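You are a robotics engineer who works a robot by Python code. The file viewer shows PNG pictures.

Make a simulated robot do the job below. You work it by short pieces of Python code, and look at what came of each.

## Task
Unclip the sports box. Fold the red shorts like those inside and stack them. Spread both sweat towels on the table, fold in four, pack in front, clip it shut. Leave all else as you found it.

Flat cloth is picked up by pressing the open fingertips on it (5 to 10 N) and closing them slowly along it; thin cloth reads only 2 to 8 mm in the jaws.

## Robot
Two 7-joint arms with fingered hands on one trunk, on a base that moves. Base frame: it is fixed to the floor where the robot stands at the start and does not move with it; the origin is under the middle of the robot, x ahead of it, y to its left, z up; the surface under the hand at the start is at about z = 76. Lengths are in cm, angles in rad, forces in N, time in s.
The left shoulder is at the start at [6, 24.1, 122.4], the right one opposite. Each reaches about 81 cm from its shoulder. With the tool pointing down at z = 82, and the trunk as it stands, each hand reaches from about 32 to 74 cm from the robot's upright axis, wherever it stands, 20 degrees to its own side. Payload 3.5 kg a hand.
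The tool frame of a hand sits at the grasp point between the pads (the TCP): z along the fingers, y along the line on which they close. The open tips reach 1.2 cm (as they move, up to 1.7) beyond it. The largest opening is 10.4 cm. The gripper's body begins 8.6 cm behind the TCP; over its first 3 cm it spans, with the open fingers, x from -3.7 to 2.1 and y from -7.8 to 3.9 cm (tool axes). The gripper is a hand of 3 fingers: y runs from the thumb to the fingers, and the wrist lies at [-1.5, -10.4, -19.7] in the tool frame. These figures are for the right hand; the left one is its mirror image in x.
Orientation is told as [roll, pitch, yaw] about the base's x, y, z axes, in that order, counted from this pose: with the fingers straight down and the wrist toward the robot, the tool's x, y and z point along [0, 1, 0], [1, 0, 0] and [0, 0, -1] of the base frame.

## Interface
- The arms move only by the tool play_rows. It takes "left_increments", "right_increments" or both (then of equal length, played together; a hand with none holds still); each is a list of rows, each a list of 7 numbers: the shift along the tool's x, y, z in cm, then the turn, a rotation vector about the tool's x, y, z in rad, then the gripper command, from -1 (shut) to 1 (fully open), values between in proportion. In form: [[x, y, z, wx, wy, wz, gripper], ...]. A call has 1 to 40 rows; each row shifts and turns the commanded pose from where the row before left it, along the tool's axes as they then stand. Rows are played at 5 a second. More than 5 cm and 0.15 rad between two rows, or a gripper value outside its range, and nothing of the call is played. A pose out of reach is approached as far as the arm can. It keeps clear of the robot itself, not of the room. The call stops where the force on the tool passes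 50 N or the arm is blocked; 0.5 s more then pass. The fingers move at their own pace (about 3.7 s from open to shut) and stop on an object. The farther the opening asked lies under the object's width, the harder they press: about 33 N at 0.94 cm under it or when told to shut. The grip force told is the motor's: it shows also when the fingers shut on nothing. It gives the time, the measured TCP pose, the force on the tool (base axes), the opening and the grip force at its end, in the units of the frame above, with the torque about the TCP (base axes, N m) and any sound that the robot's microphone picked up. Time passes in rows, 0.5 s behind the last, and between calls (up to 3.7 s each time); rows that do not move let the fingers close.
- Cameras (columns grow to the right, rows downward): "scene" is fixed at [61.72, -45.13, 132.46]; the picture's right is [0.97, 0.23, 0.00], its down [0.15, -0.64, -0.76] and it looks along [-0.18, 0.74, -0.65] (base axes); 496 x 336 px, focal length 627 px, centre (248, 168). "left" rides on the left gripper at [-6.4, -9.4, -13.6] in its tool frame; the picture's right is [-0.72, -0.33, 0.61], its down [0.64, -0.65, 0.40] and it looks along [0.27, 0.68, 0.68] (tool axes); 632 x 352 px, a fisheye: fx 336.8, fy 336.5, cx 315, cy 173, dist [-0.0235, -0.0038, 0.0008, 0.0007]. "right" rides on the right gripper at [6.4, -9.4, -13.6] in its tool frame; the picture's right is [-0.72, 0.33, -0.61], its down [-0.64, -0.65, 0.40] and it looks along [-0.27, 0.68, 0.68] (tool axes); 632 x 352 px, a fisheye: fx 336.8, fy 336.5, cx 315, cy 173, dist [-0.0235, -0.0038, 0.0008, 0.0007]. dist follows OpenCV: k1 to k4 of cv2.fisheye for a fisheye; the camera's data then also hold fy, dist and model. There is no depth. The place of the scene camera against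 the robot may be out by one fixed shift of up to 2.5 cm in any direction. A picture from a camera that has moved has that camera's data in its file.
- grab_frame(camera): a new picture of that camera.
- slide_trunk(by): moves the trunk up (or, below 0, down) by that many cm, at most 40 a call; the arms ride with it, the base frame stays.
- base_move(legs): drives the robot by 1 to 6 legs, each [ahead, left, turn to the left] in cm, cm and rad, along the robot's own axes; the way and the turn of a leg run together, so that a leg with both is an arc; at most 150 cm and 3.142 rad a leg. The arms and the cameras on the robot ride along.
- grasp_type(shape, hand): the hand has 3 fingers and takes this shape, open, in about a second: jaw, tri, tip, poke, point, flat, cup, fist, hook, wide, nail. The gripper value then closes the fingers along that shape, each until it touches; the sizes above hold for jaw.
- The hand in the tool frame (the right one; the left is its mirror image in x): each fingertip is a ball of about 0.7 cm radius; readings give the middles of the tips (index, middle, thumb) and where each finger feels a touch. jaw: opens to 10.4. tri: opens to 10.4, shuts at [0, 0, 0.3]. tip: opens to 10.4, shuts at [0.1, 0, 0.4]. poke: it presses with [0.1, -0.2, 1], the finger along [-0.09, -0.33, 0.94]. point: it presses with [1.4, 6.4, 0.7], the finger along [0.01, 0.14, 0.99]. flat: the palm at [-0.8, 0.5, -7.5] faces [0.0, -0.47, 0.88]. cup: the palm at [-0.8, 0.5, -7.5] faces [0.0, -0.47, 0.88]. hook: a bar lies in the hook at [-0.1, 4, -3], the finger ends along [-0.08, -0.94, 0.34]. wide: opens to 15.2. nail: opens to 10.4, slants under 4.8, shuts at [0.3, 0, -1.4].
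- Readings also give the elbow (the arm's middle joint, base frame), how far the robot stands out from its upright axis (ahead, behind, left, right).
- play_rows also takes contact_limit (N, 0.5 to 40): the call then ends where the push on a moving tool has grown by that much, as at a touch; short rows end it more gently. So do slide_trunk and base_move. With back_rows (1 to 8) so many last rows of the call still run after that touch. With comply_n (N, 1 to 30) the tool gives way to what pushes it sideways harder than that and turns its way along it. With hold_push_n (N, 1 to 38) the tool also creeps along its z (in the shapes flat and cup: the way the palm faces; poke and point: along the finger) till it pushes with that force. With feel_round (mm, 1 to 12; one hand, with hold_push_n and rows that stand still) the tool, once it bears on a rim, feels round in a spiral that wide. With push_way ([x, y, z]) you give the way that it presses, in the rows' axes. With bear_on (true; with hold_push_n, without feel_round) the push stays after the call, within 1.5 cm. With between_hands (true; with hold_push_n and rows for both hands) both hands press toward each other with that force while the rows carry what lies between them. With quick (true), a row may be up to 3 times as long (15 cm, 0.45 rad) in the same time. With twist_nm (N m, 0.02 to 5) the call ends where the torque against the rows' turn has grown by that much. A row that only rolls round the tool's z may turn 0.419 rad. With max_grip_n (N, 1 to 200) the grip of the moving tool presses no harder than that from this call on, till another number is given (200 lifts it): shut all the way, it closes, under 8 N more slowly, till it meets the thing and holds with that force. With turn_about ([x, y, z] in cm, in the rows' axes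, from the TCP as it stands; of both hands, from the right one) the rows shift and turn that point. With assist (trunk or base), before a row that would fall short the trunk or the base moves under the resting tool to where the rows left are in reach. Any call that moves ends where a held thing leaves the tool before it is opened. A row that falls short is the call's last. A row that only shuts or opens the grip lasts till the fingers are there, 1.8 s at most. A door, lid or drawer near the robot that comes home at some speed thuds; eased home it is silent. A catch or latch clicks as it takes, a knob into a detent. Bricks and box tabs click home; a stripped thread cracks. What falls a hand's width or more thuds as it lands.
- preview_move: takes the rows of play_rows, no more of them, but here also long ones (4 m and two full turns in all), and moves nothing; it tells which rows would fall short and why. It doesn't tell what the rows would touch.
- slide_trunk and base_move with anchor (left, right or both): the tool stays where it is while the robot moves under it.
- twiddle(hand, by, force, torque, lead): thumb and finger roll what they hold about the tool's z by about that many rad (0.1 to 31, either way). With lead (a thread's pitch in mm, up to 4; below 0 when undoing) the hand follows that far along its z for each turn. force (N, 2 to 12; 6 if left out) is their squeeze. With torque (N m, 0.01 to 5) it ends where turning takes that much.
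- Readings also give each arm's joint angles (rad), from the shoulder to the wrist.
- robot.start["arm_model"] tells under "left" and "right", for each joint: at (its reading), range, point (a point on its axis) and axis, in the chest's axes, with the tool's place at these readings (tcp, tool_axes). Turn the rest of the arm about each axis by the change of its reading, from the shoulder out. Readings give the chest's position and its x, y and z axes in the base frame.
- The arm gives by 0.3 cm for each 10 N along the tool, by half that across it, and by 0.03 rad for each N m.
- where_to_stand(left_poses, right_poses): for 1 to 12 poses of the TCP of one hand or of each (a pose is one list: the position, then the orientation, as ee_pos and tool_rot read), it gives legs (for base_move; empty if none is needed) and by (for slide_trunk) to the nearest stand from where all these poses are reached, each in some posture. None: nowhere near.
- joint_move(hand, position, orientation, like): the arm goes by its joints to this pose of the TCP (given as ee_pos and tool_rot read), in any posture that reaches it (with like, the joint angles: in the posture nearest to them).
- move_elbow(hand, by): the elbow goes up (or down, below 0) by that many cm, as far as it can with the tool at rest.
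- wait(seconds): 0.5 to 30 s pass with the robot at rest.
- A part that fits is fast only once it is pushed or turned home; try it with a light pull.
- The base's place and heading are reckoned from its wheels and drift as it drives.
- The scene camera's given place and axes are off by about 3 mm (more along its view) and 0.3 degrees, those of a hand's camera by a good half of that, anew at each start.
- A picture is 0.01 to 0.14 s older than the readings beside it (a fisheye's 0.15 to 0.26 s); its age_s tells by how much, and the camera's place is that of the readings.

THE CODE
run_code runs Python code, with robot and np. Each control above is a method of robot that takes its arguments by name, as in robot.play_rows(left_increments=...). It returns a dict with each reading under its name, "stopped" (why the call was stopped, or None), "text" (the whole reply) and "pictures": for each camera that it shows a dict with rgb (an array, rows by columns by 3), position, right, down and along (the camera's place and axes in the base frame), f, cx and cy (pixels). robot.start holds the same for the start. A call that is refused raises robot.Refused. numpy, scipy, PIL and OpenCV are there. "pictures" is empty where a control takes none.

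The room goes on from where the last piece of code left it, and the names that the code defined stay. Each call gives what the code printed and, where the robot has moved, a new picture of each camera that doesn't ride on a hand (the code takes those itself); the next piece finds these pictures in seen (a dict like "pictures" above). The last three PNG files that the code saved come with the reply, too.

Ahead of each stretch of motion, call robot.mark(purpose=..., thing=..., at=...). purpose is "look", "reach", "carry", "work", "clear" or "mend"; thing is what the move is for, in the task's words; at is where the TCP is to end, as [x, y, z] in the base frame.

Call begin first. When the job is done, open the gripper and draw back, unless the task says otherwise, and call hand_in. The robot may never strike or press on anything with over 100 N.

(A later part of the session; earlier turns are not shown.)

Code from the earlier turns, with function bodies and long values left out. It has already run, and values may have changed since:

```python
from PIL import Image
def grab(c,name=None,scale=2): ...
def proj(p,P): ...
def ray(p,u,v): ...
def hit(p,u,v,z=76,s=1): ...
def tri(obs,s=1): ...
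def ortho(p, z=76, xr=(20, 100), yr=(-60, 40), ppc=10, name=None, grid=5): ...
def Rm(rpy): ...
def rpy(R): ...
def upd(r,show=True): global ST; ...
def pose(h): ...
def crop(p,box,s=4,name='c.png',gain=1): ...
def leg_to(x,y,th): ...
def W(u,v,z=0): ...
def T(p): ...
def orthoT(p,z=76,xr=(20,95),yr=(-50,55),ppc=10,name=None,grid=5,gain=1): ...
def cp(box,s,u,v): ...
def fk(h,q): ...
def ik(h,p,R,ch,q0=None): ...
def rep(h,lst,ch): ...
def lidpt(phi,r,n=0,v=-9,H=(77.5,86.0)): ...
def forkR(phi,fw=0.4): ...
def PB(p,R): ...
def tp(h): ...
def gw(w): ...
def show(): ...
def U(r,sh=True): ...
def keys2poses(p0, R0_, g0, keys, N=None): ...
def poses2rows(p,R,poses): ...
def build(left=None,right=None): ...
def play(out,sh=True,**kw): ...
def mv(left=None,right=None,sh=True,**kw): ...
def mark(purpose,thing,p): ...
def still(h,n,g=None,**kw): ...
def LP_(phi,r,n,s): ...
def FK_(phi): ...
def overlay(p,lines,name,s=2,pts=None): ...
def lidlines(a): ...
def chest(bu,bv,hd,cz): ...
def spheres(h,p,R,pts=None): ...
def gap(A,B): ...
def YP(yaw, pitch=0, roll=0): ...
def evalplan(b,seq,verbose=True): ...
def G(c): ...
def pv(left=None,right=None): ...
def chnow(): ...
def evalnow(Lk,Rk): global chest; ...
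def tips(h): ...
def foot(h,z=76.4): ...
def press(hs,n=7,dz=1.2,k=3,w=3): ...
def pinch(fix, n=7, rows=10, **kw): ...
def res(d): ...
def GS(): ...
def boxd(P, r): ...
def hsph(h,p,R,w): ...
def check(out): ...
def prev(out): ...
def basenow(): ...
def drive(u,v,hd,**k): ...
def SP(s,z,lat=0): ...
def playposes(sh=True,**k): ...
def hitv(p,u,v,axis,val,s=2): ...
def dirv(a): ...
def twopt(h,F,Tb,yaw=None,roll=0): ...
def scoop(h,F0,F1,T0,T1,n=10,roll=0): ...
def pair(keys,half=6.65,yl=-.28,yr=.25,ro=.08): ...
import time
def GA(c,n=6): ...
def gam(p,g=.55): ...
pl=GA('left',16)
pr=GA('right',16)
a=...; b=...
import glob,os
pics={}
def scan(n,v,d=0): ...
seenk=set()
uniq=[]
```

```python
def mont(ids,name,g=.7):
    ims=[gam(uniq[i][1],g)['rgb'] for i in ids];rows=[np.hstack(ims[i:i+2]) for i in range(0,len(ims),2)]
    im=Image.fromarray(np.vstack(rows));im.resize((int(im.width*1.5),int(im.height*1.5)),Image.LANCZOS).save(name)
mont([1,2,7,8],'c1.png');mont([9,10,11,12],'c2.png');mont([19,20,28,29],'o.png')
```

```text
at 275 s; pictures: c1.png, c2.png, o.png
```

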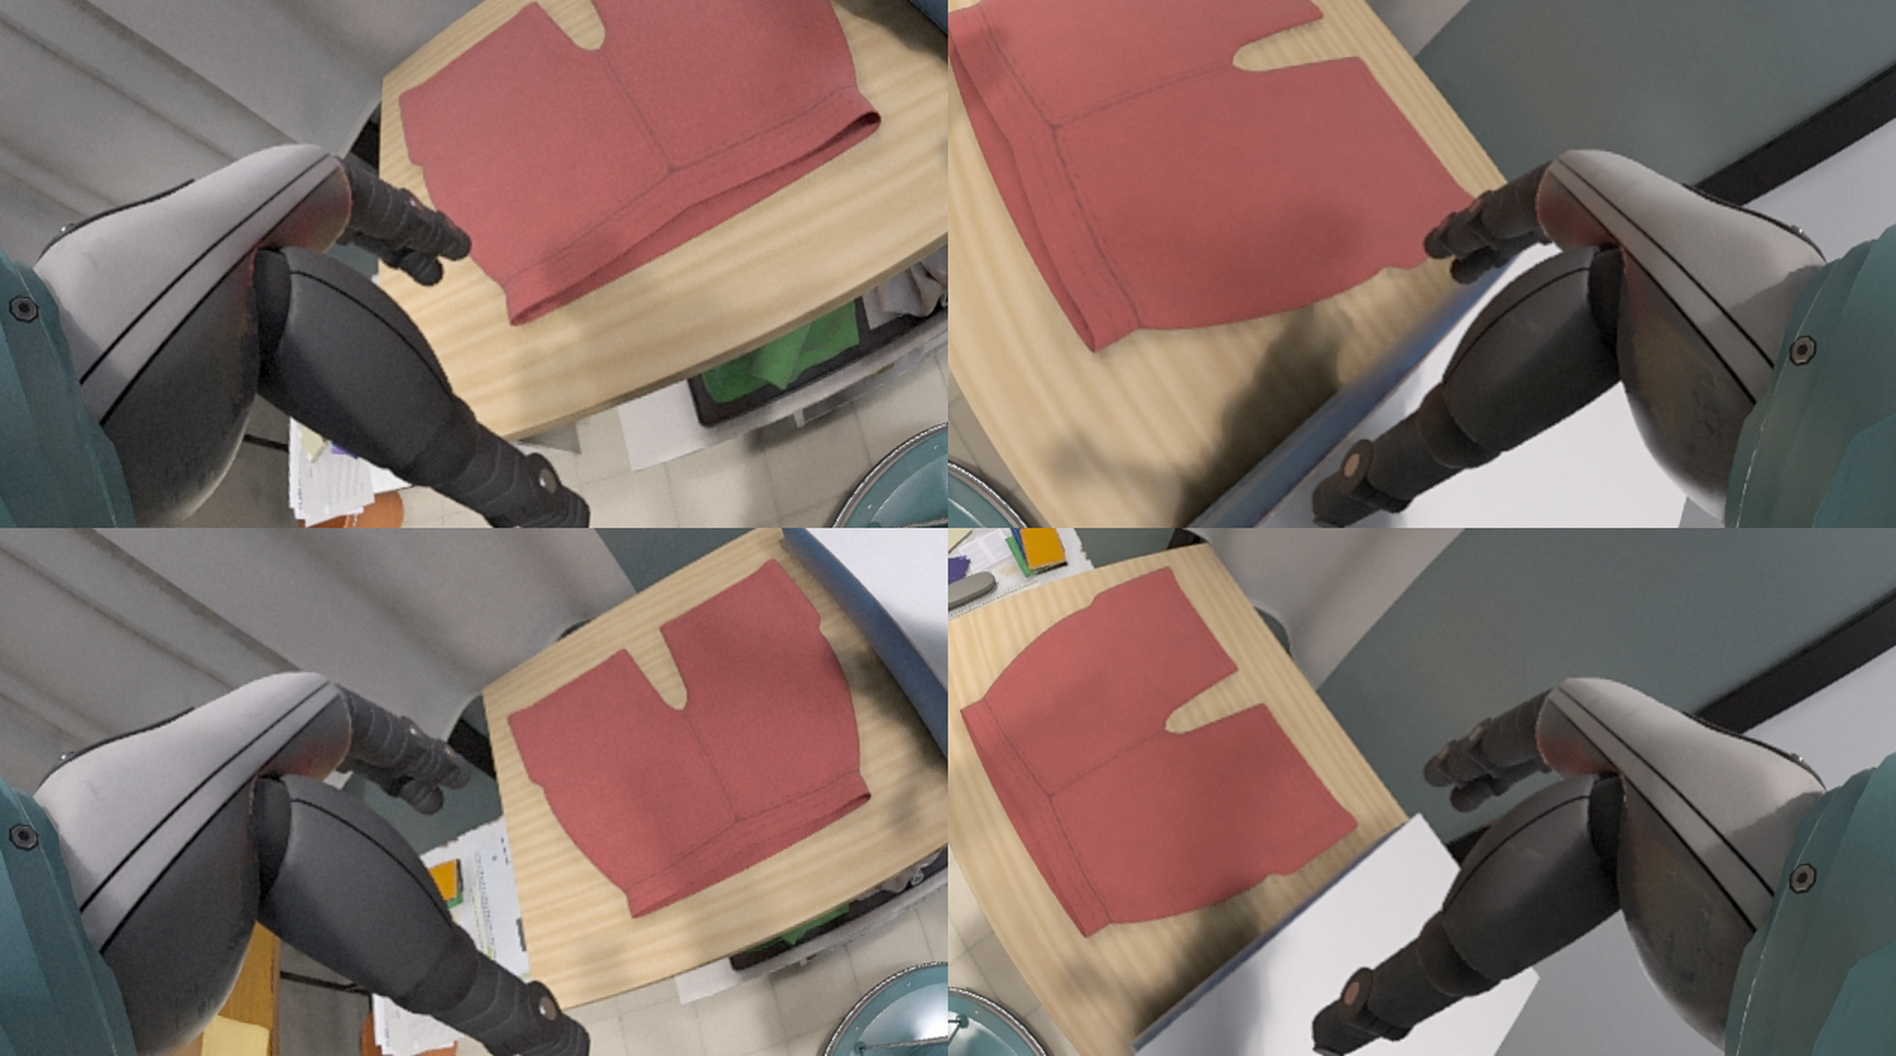

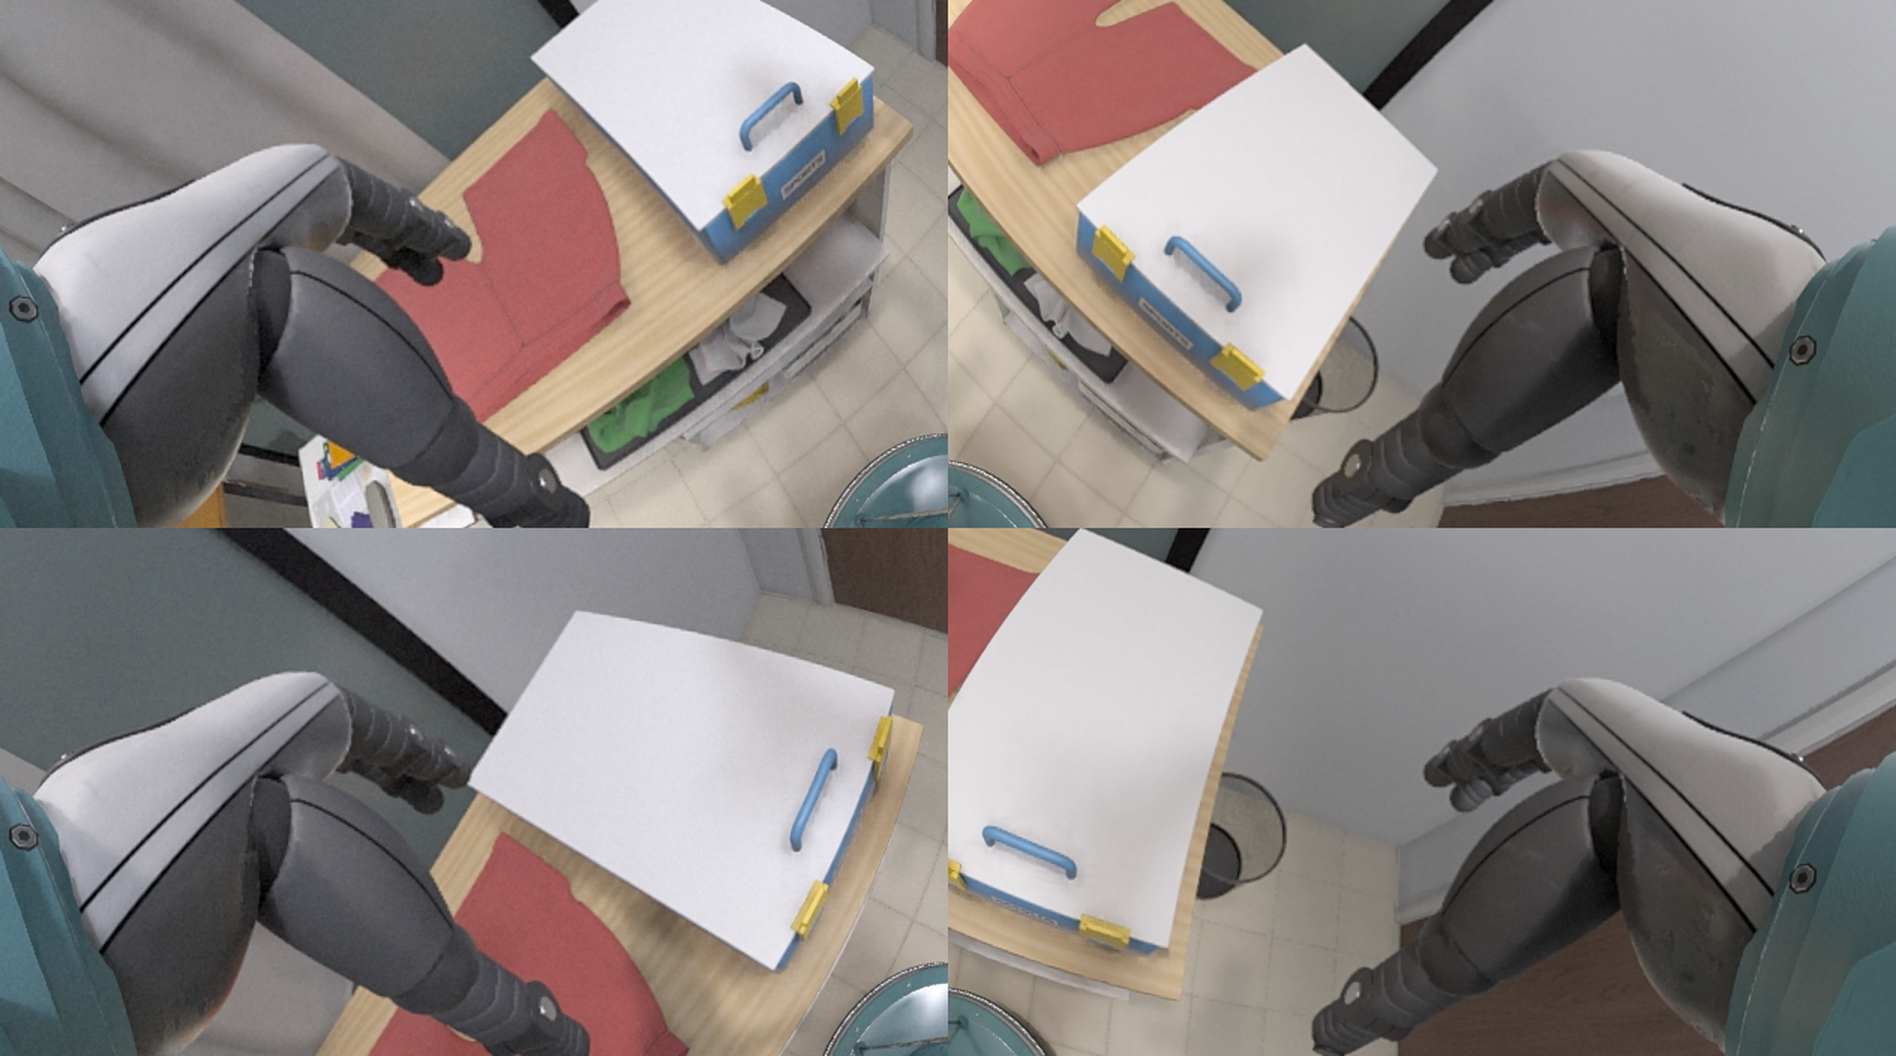

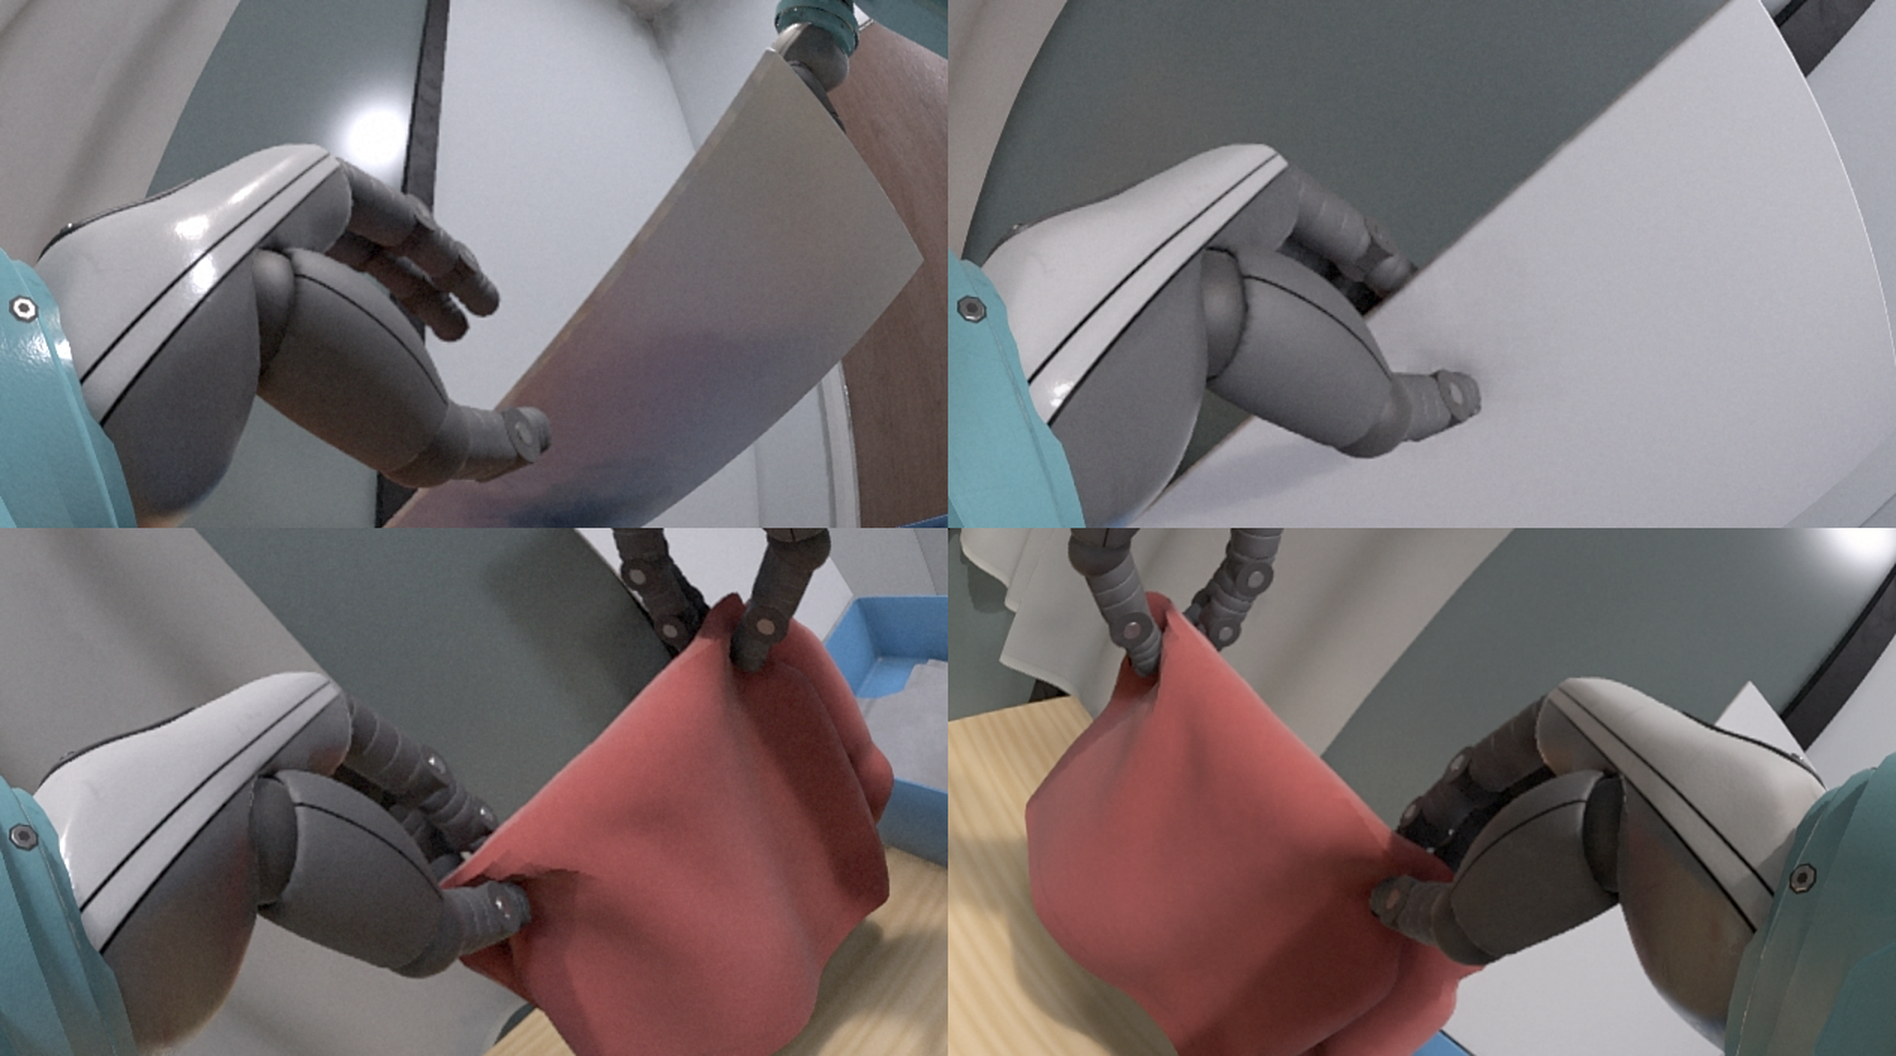

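```python
crop(gam(uniq[7][1],.6),(60,230,330,352),5,'c1.png')
mont([23,24,25,26,31,32],'c2.png',.6)
crop(gam(GA('scene',10),.6),(0,0,496,336),3,'o.png')
for z in (45,60,75): print(T(hit(uniq[7][1],157,342,z)).round(0))
```

```text
[ 46. 186.  45.]
[ 42. 156.  60.]
[ 38. 126.  75.]
at 275 s; pictures: c1.png, c2.png, o.png
```

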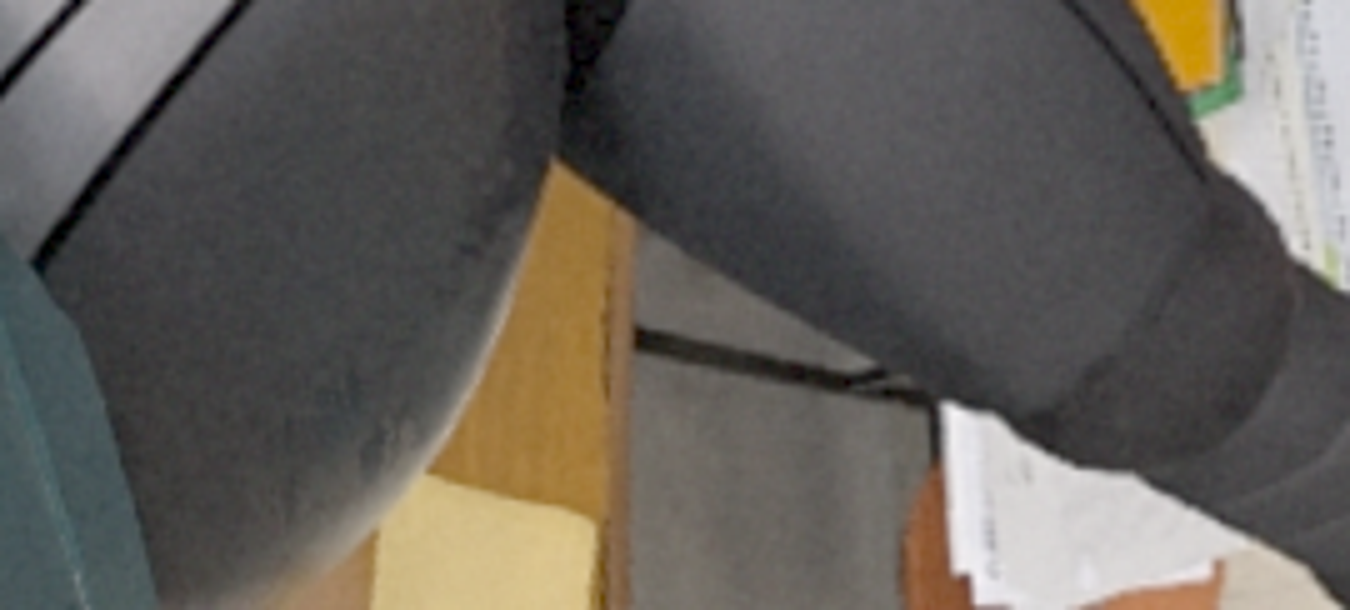

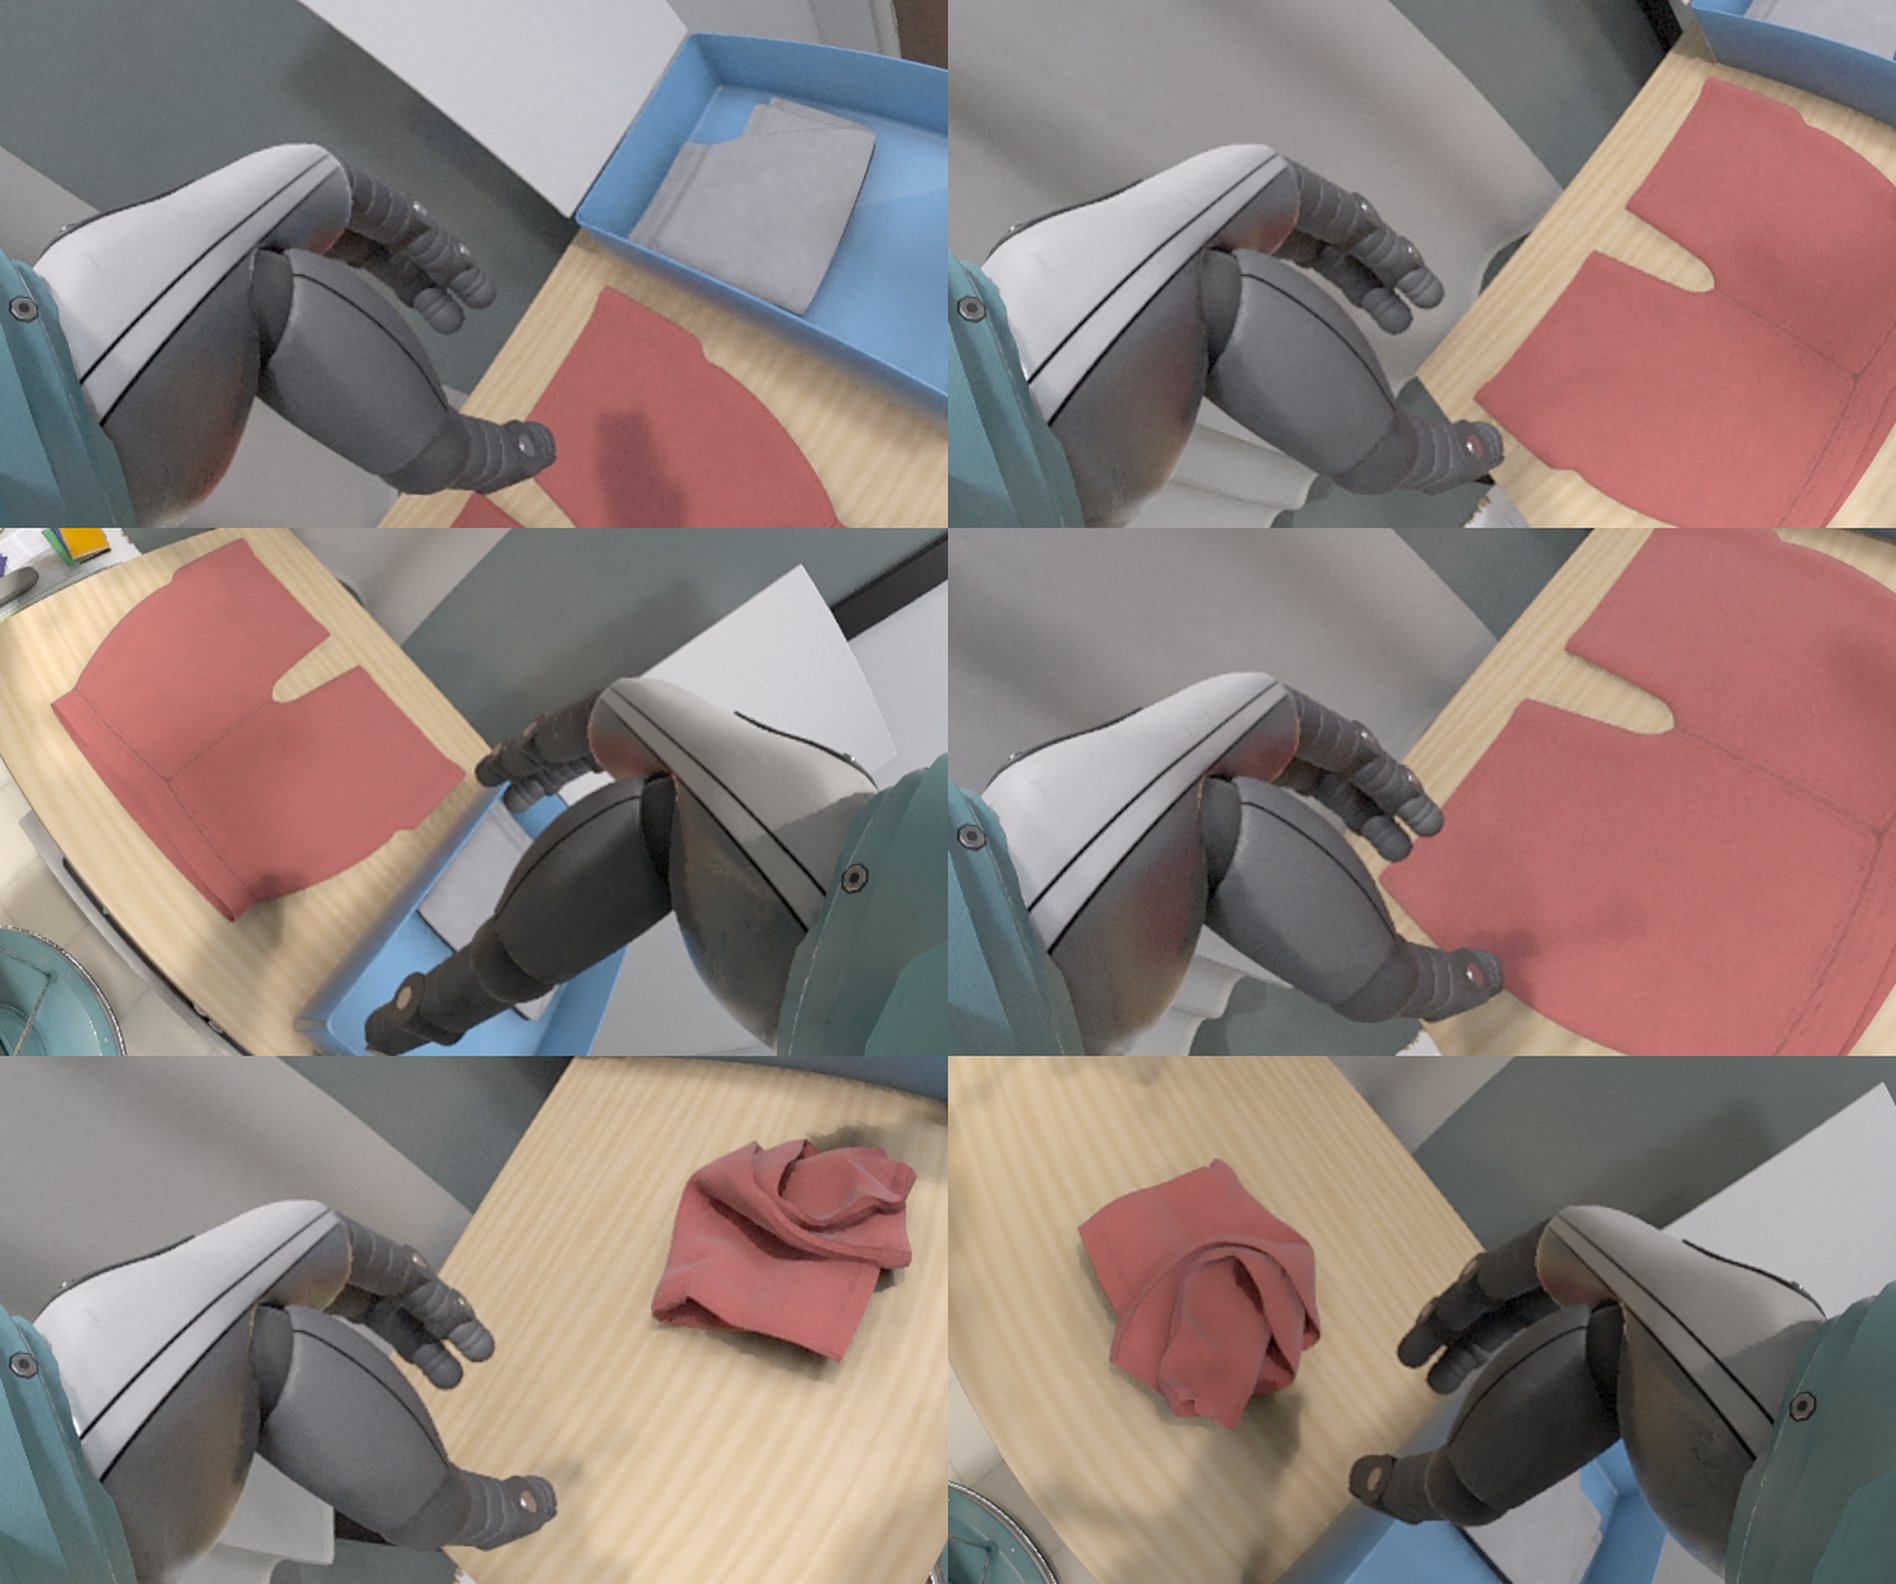

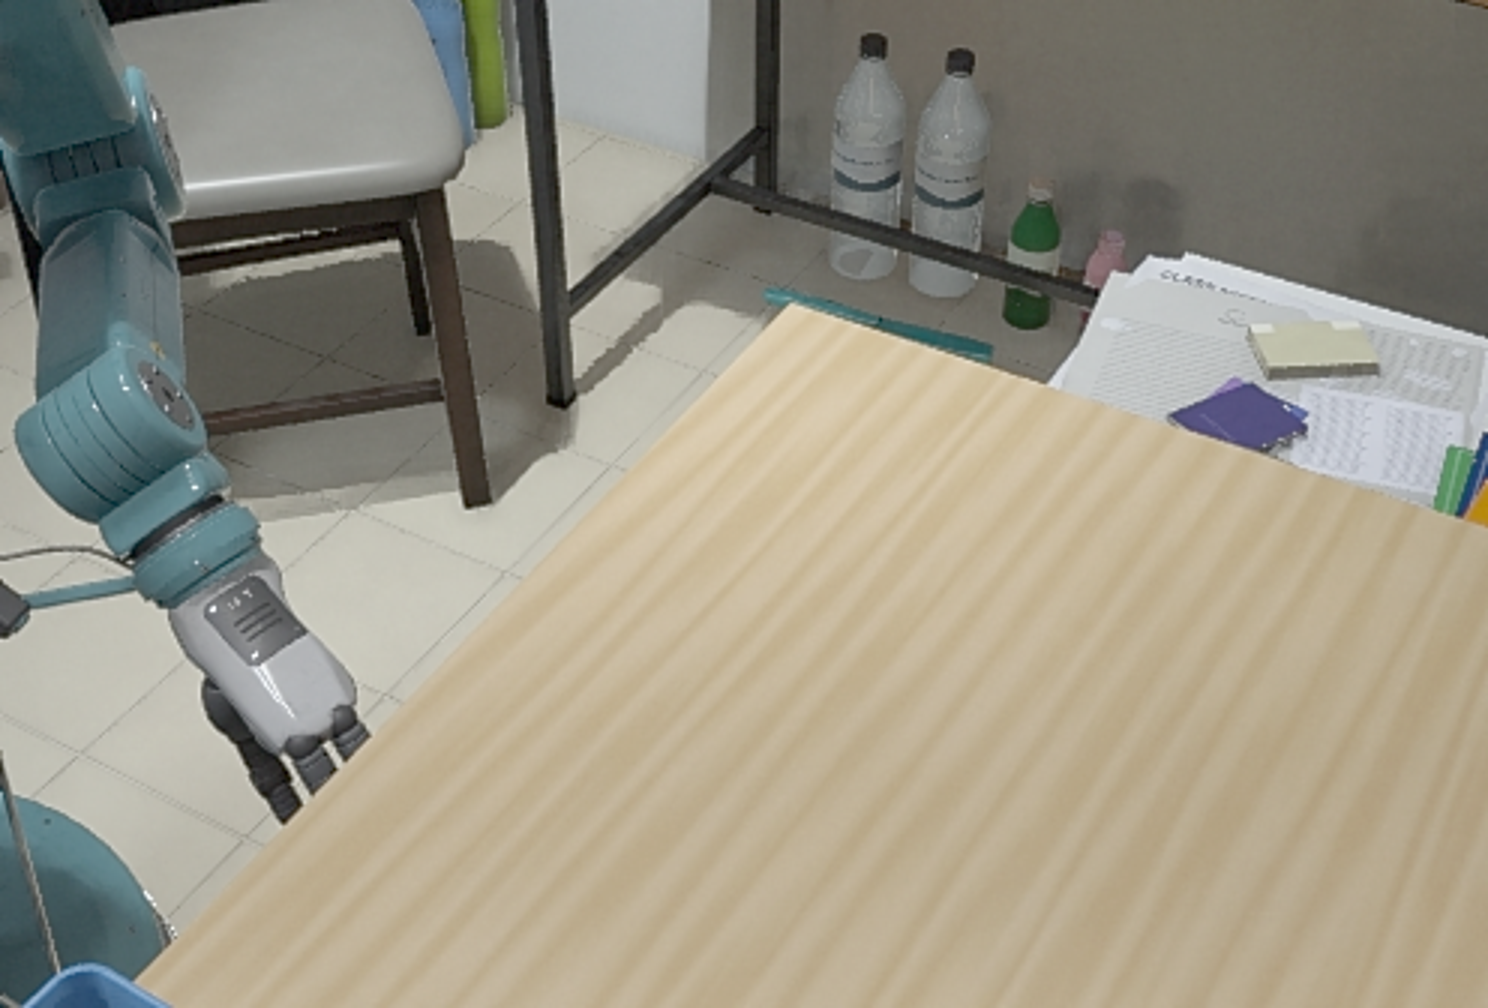

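```python
p=uniq[7][1]
for z in (70,75):
    print(z,[T(hit(p,*cp((60,230),5,*q),z)).round(0)[:2] for q in [(425,475),(595,520),(375,545),(375,605),(597,605),(635,230),(630,605)]])
for i,(n,q) in enumerate(uniq):
    if q.get('model')=='fisheye':
        uv=proj(q,W(40,125,75));
        if 0<uv[0]<632 and 0<uv[1]<352: print(i,n,uv.round(0))
ps=GS();print('desk leg',T(hit(ps,560,403,0,3)).round(0),T(hit(ps,765,210,0,3)).round(0),'chair legs',T(hit(ps,478,503,0,3)).round(0),T(hit(ps,423,332,0,3)).round(0))
crop(gam(uniq[9][1],.6),(60,230,330,352),5,'c1.png')
crop(gam(uniq[1][1],.6),(100,200,370,352),5,'c2.png')
```

```text
70 [array([ 47., 148.]), array([ 41., 119.]), array([ 42., 159.]), array([ 36., 158.]), array([ 35., 119.]), array([ 61., 115.]), array([ 35., 115.])]
75 [array([ 45., 137.]), array([ 40., 111.]), array([ 40., 147.]), array([ 35., 146.]), array([ 34., 111.]), array([ 58., 107.]), array([ 34., 107.])]
1 L0 [ 93. 321.]
6 ST.pictures.left [ 93. 321.]
7 L1 [158. 335.]
desk leg [-32. 113.   0.] [-32. 162.   0.] chair legs [-30.  94.   0.] [-54. 117.   0.]
at 275 s; pictures: c1.png, c2.png
```

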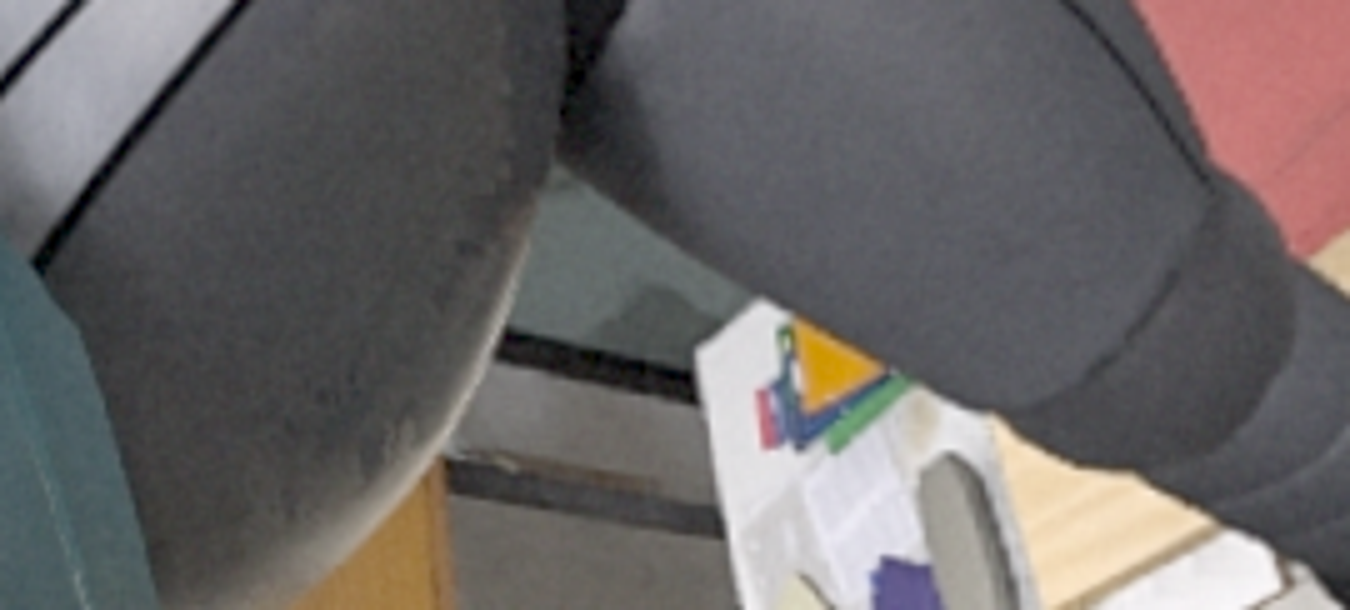

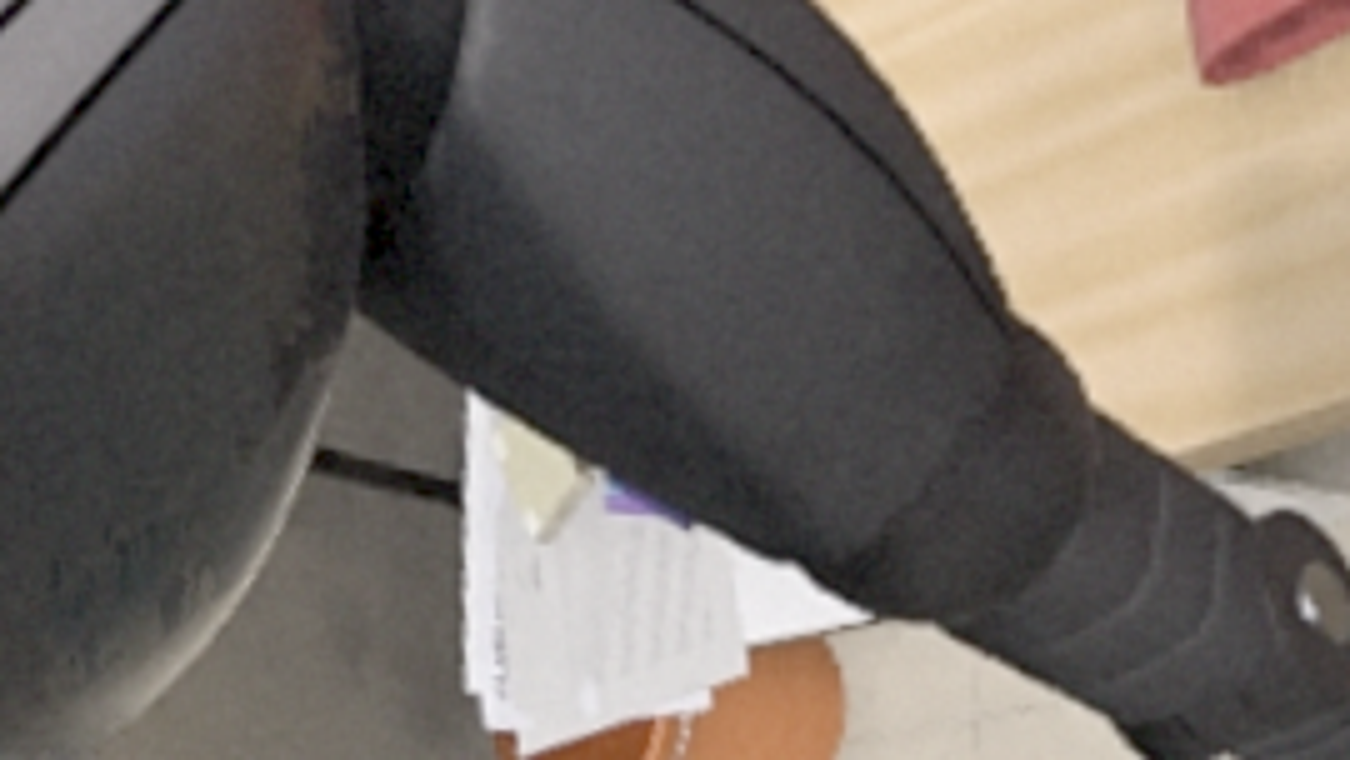

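```python
p=uniq[1][1]
for z in (0,15,30): print('orange',z,T(hit(p,*cp((100,200),5,843,700),z)).round(0))
for z in (45,55): print('papers',z,[T(hit(p,*cp((100,200),5,*q),z)).round(0)[:2] for q in [(520,750),(870,620),(470,690)]])
mark('look','sweat towels',(-14,48,106))
U(robot.slide_trunk(by=22))
o=build(left=[(8,(26,19,106),[0,-.4,-.1],gw(5))],right=[(8,(26,-7,106),[0,-.4,.1],gw(5))])
if prev(o):
    play(o)
    drive(-12,22,1.4)
    pl=grab('left');pr=grab('right')
```

```text
orange 0 [ 44. 123.   0.]
orange 15 [ 41. 108.  15.]
orange 30 [38. 93. 30.]
papers 45 [array([ 35., 106.]), array([39., 76.]), array([ 39., 112.])]
papers 55 [array([33., 91.]), array([36., 66.]), array([37., 96.])]
t 277.9 stopped: None
  left [23.96 17.07 80.89] [-0.  -0.2 -0.2] F [-0.3  0.3 -0.5] w 4.81 gf 0.1
  right [24.05 -6.   80.96] [ 0.  -0.2  0.2] F [ 0.7  0.2 -0.3] w 4.74 gf 0.0
CHECK left box 23.3 (row 0 part 3) table 99.0 (row 0 part 3); right box 3.6 (row 1 part 1) table 99.0 (row 0 part 3);  hands 11.3 (row 0)
PREVIEW 8 left hand would fall short: row 7, 8 (row 7: joint 4 at its end (1 is at the shoulder); short by 1.2 cm and 0.017 rad; the last pose is in reach with the trunk moved by 5.0 cm; with assist the robot looks for a place from which the rows are in reach)
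right hand would fall short: row 7, 8 (row 7: joint 4 at its end (1 is at the shoulder); short by 1.2 cm and 0.017 rad; the last pose is in reach with the trunk moved by 5.0 cm; with assist the robot looks for a place from which the rows are in reach)
at 278 s; pictures: scene
```

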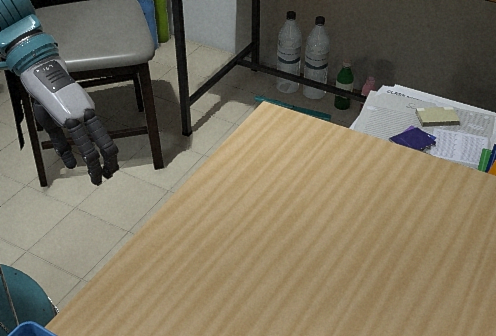

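```python
o=build(left=[(4,(26,18,94),[0,-.3,-.15],gw(5)),(8,(31,19,105),[0,-.4,-.1],gw(5))],right=[(4,(25.5,-6,94),[0,-.3,.15],gw(5)),(8,(31,-7,105),[0,-.4,.1],gw(5))])
if prev(o):
    play(o)
    drive(-10,22,1.4)
    pl=grab('left');pr=grab('right')
```

```text
CHECK left box 23.3 (row 0 part 3) table 29.4 (row 6 part 4); right box 3.8 (row 0 part 4) table 32.0 (row 7 part 3);  hands 10.9 (row 3)
PREVIEW 8 every row is in reach
t 280.2 stopped: None
  left [ 31.06  18.92 105.11] [ 0.   -0.39 -0.1 ] F [-0.9 -1.3 -0.3] w 4.81 gf 0.1
  right [ 30.99  -7.   105.05] [-0.   -0.39  0.1 ] F [ 0.8 -0.2 -0.3] w 4.74 gf 0.0
  | left joints allow a turn about the tool's z of: [4.538, -0.873]
  | right joints allow a turn about the tool's z of: [0.873, -4.538]
t 284.1 stopped: None
  left [-14.9   70.43 105.1 ] [ 0.01 -0.39  1.31] F [-0.1 -1.3  0.5] w 4.81 gf 0.1
  right [ 10.69  66.23 105.03] [ 0.   -0.39  1.51] F [ 0.1  1.  -0.8] w 4.74 gf 0.1
base [-9.99 22.03  1.41]
at 284 s; pictures: scene, left.png, right.png
```

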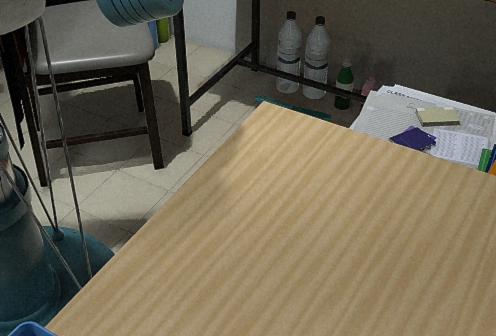

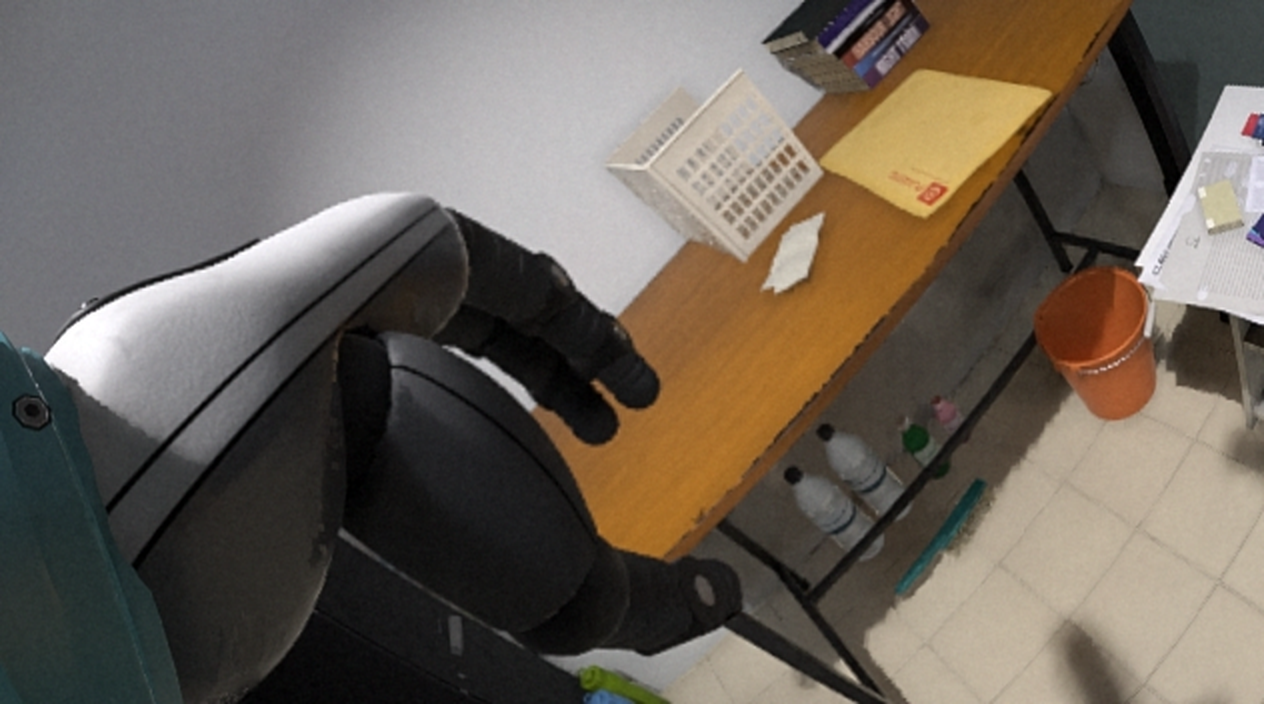

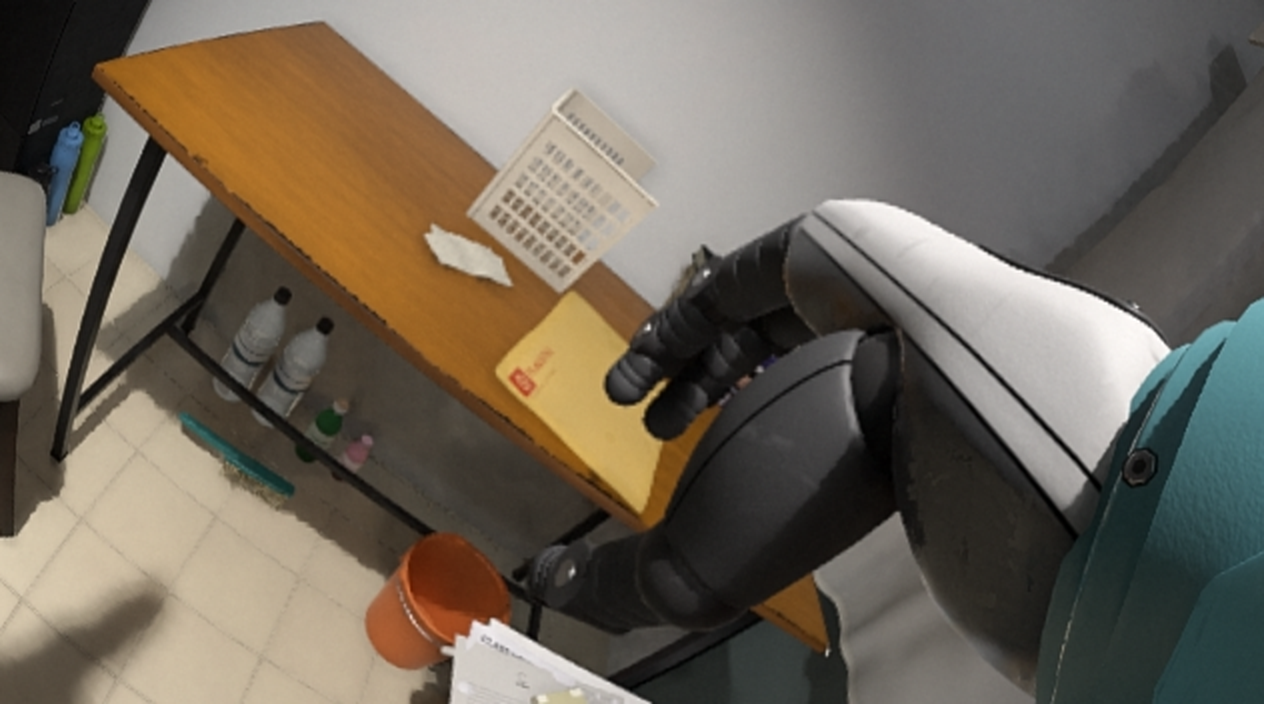

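```python
mark('look','sweat towels',(-58,25,105))
drive(-8,18,2.85)
pl=grab('left');pr=grab('right')
```

```text
t 288.1 stopped: None
  left [-56.26  19.15 105.11] [ 0.01 -0.39  2.75] F [1.4 0.4 0.2] w 4.81 gf 0.1
  right [-48.7   43.96 105.04] [ 0.   -0.39  2.95] F [-1.3  0.6 -0.4] w 4.74 gf 0.0
base [-7.37 18.04  2.84]
at 288 s; pictures: scene, left.png, right.png
```

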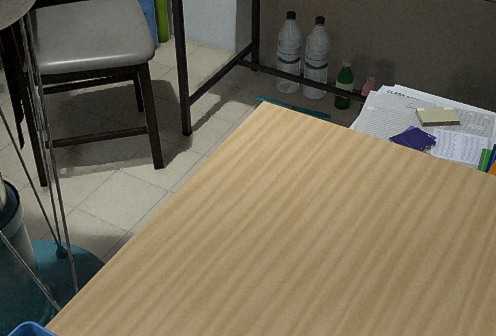

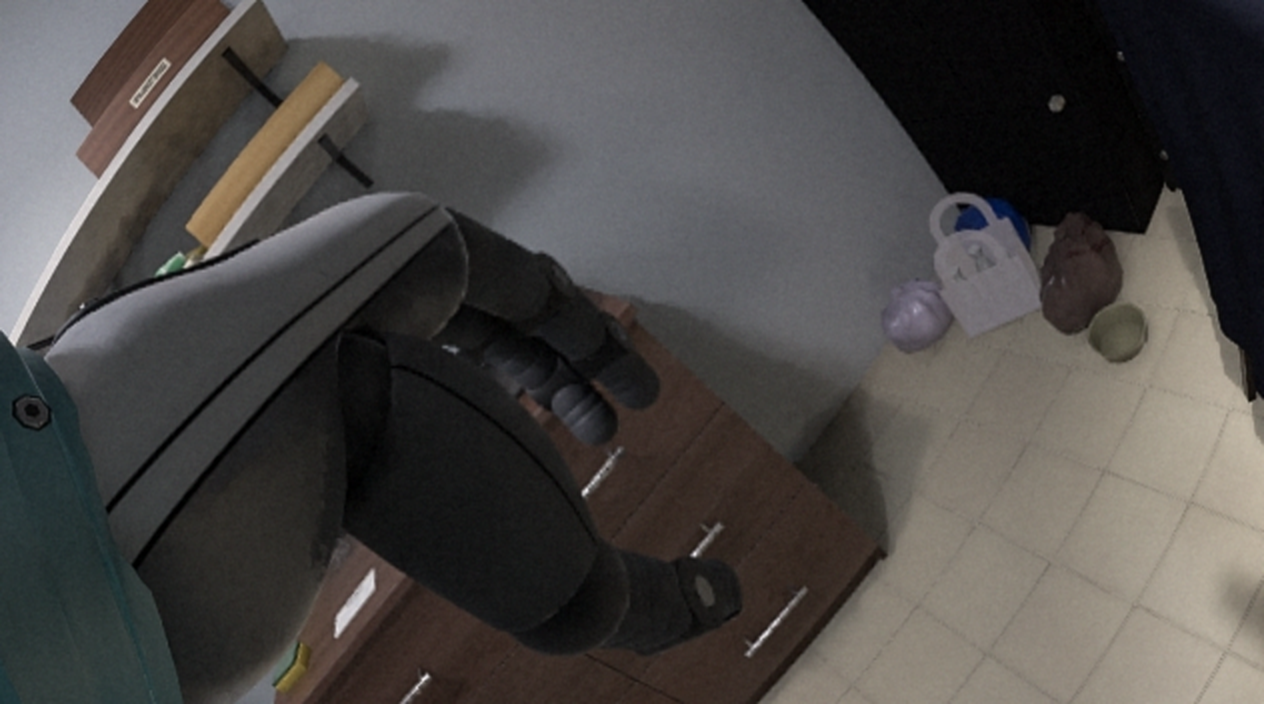

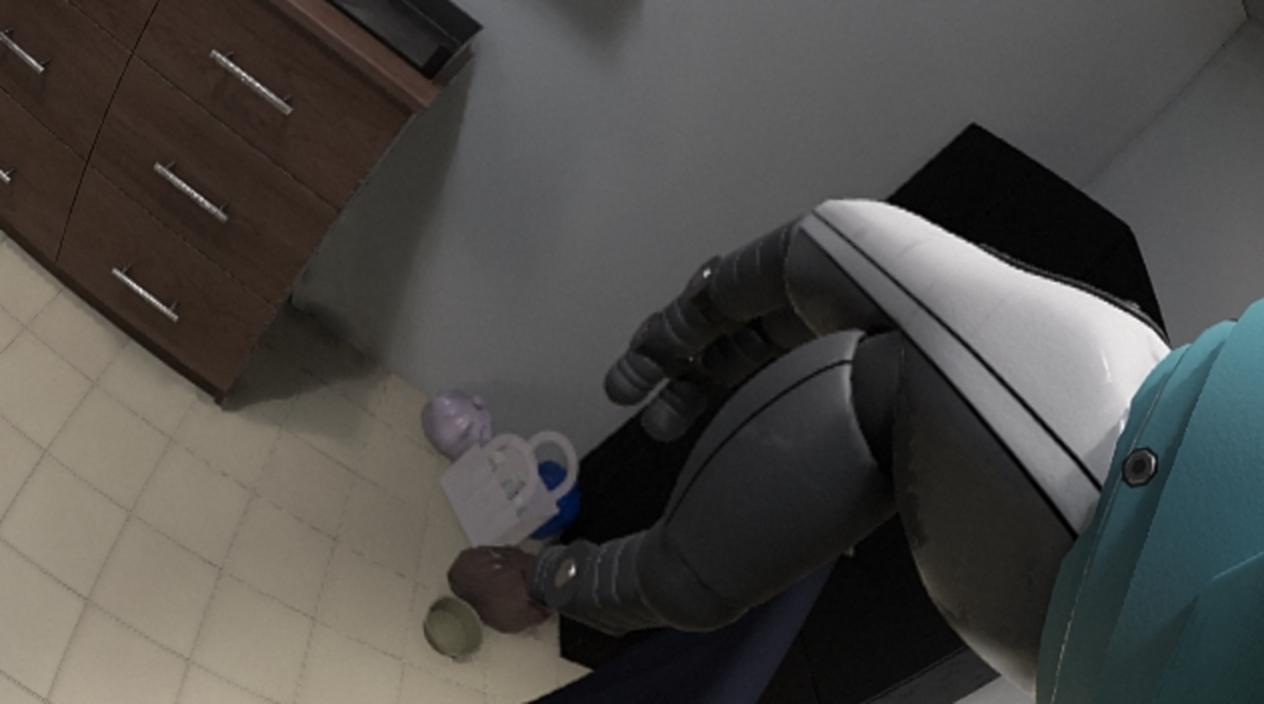

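```python
print(T(hit(pr,222,402,0,2)).round(0),T(hit(pr,2,235,0,2)).round(0),T(hit(pl,885,555,0,2)).round(0))
X,e=tri([(pl,633,305),(pr,428,108)],2);print(T(X).round(0),e)
pB1=(pl,pr)
drive(-8,14,3.85)
pl=grab('left');pr=grab('right')
```

```text
[-140.   33.    0.] [-139.  -35.    0.] [-138.   32.    0.]
[-137.   34.   81.] [0.28, 0.28]
t 291.2 stopped: None
  left [-34.99 -26.61 105.11] [ 0.   -0.39 -2.52] F [-0.5  1.   0.5] w 4.81 gf 0.1
  right [-52.02  -7.06 105.04] [ 0.   -0.39 -2.32] F [-0.7 -0.7 -1.1] w 4.74 gf 0.0
base [-8.13 14.05 -2.42]
at 291 s; pictures: scene, left.png, right.png
```

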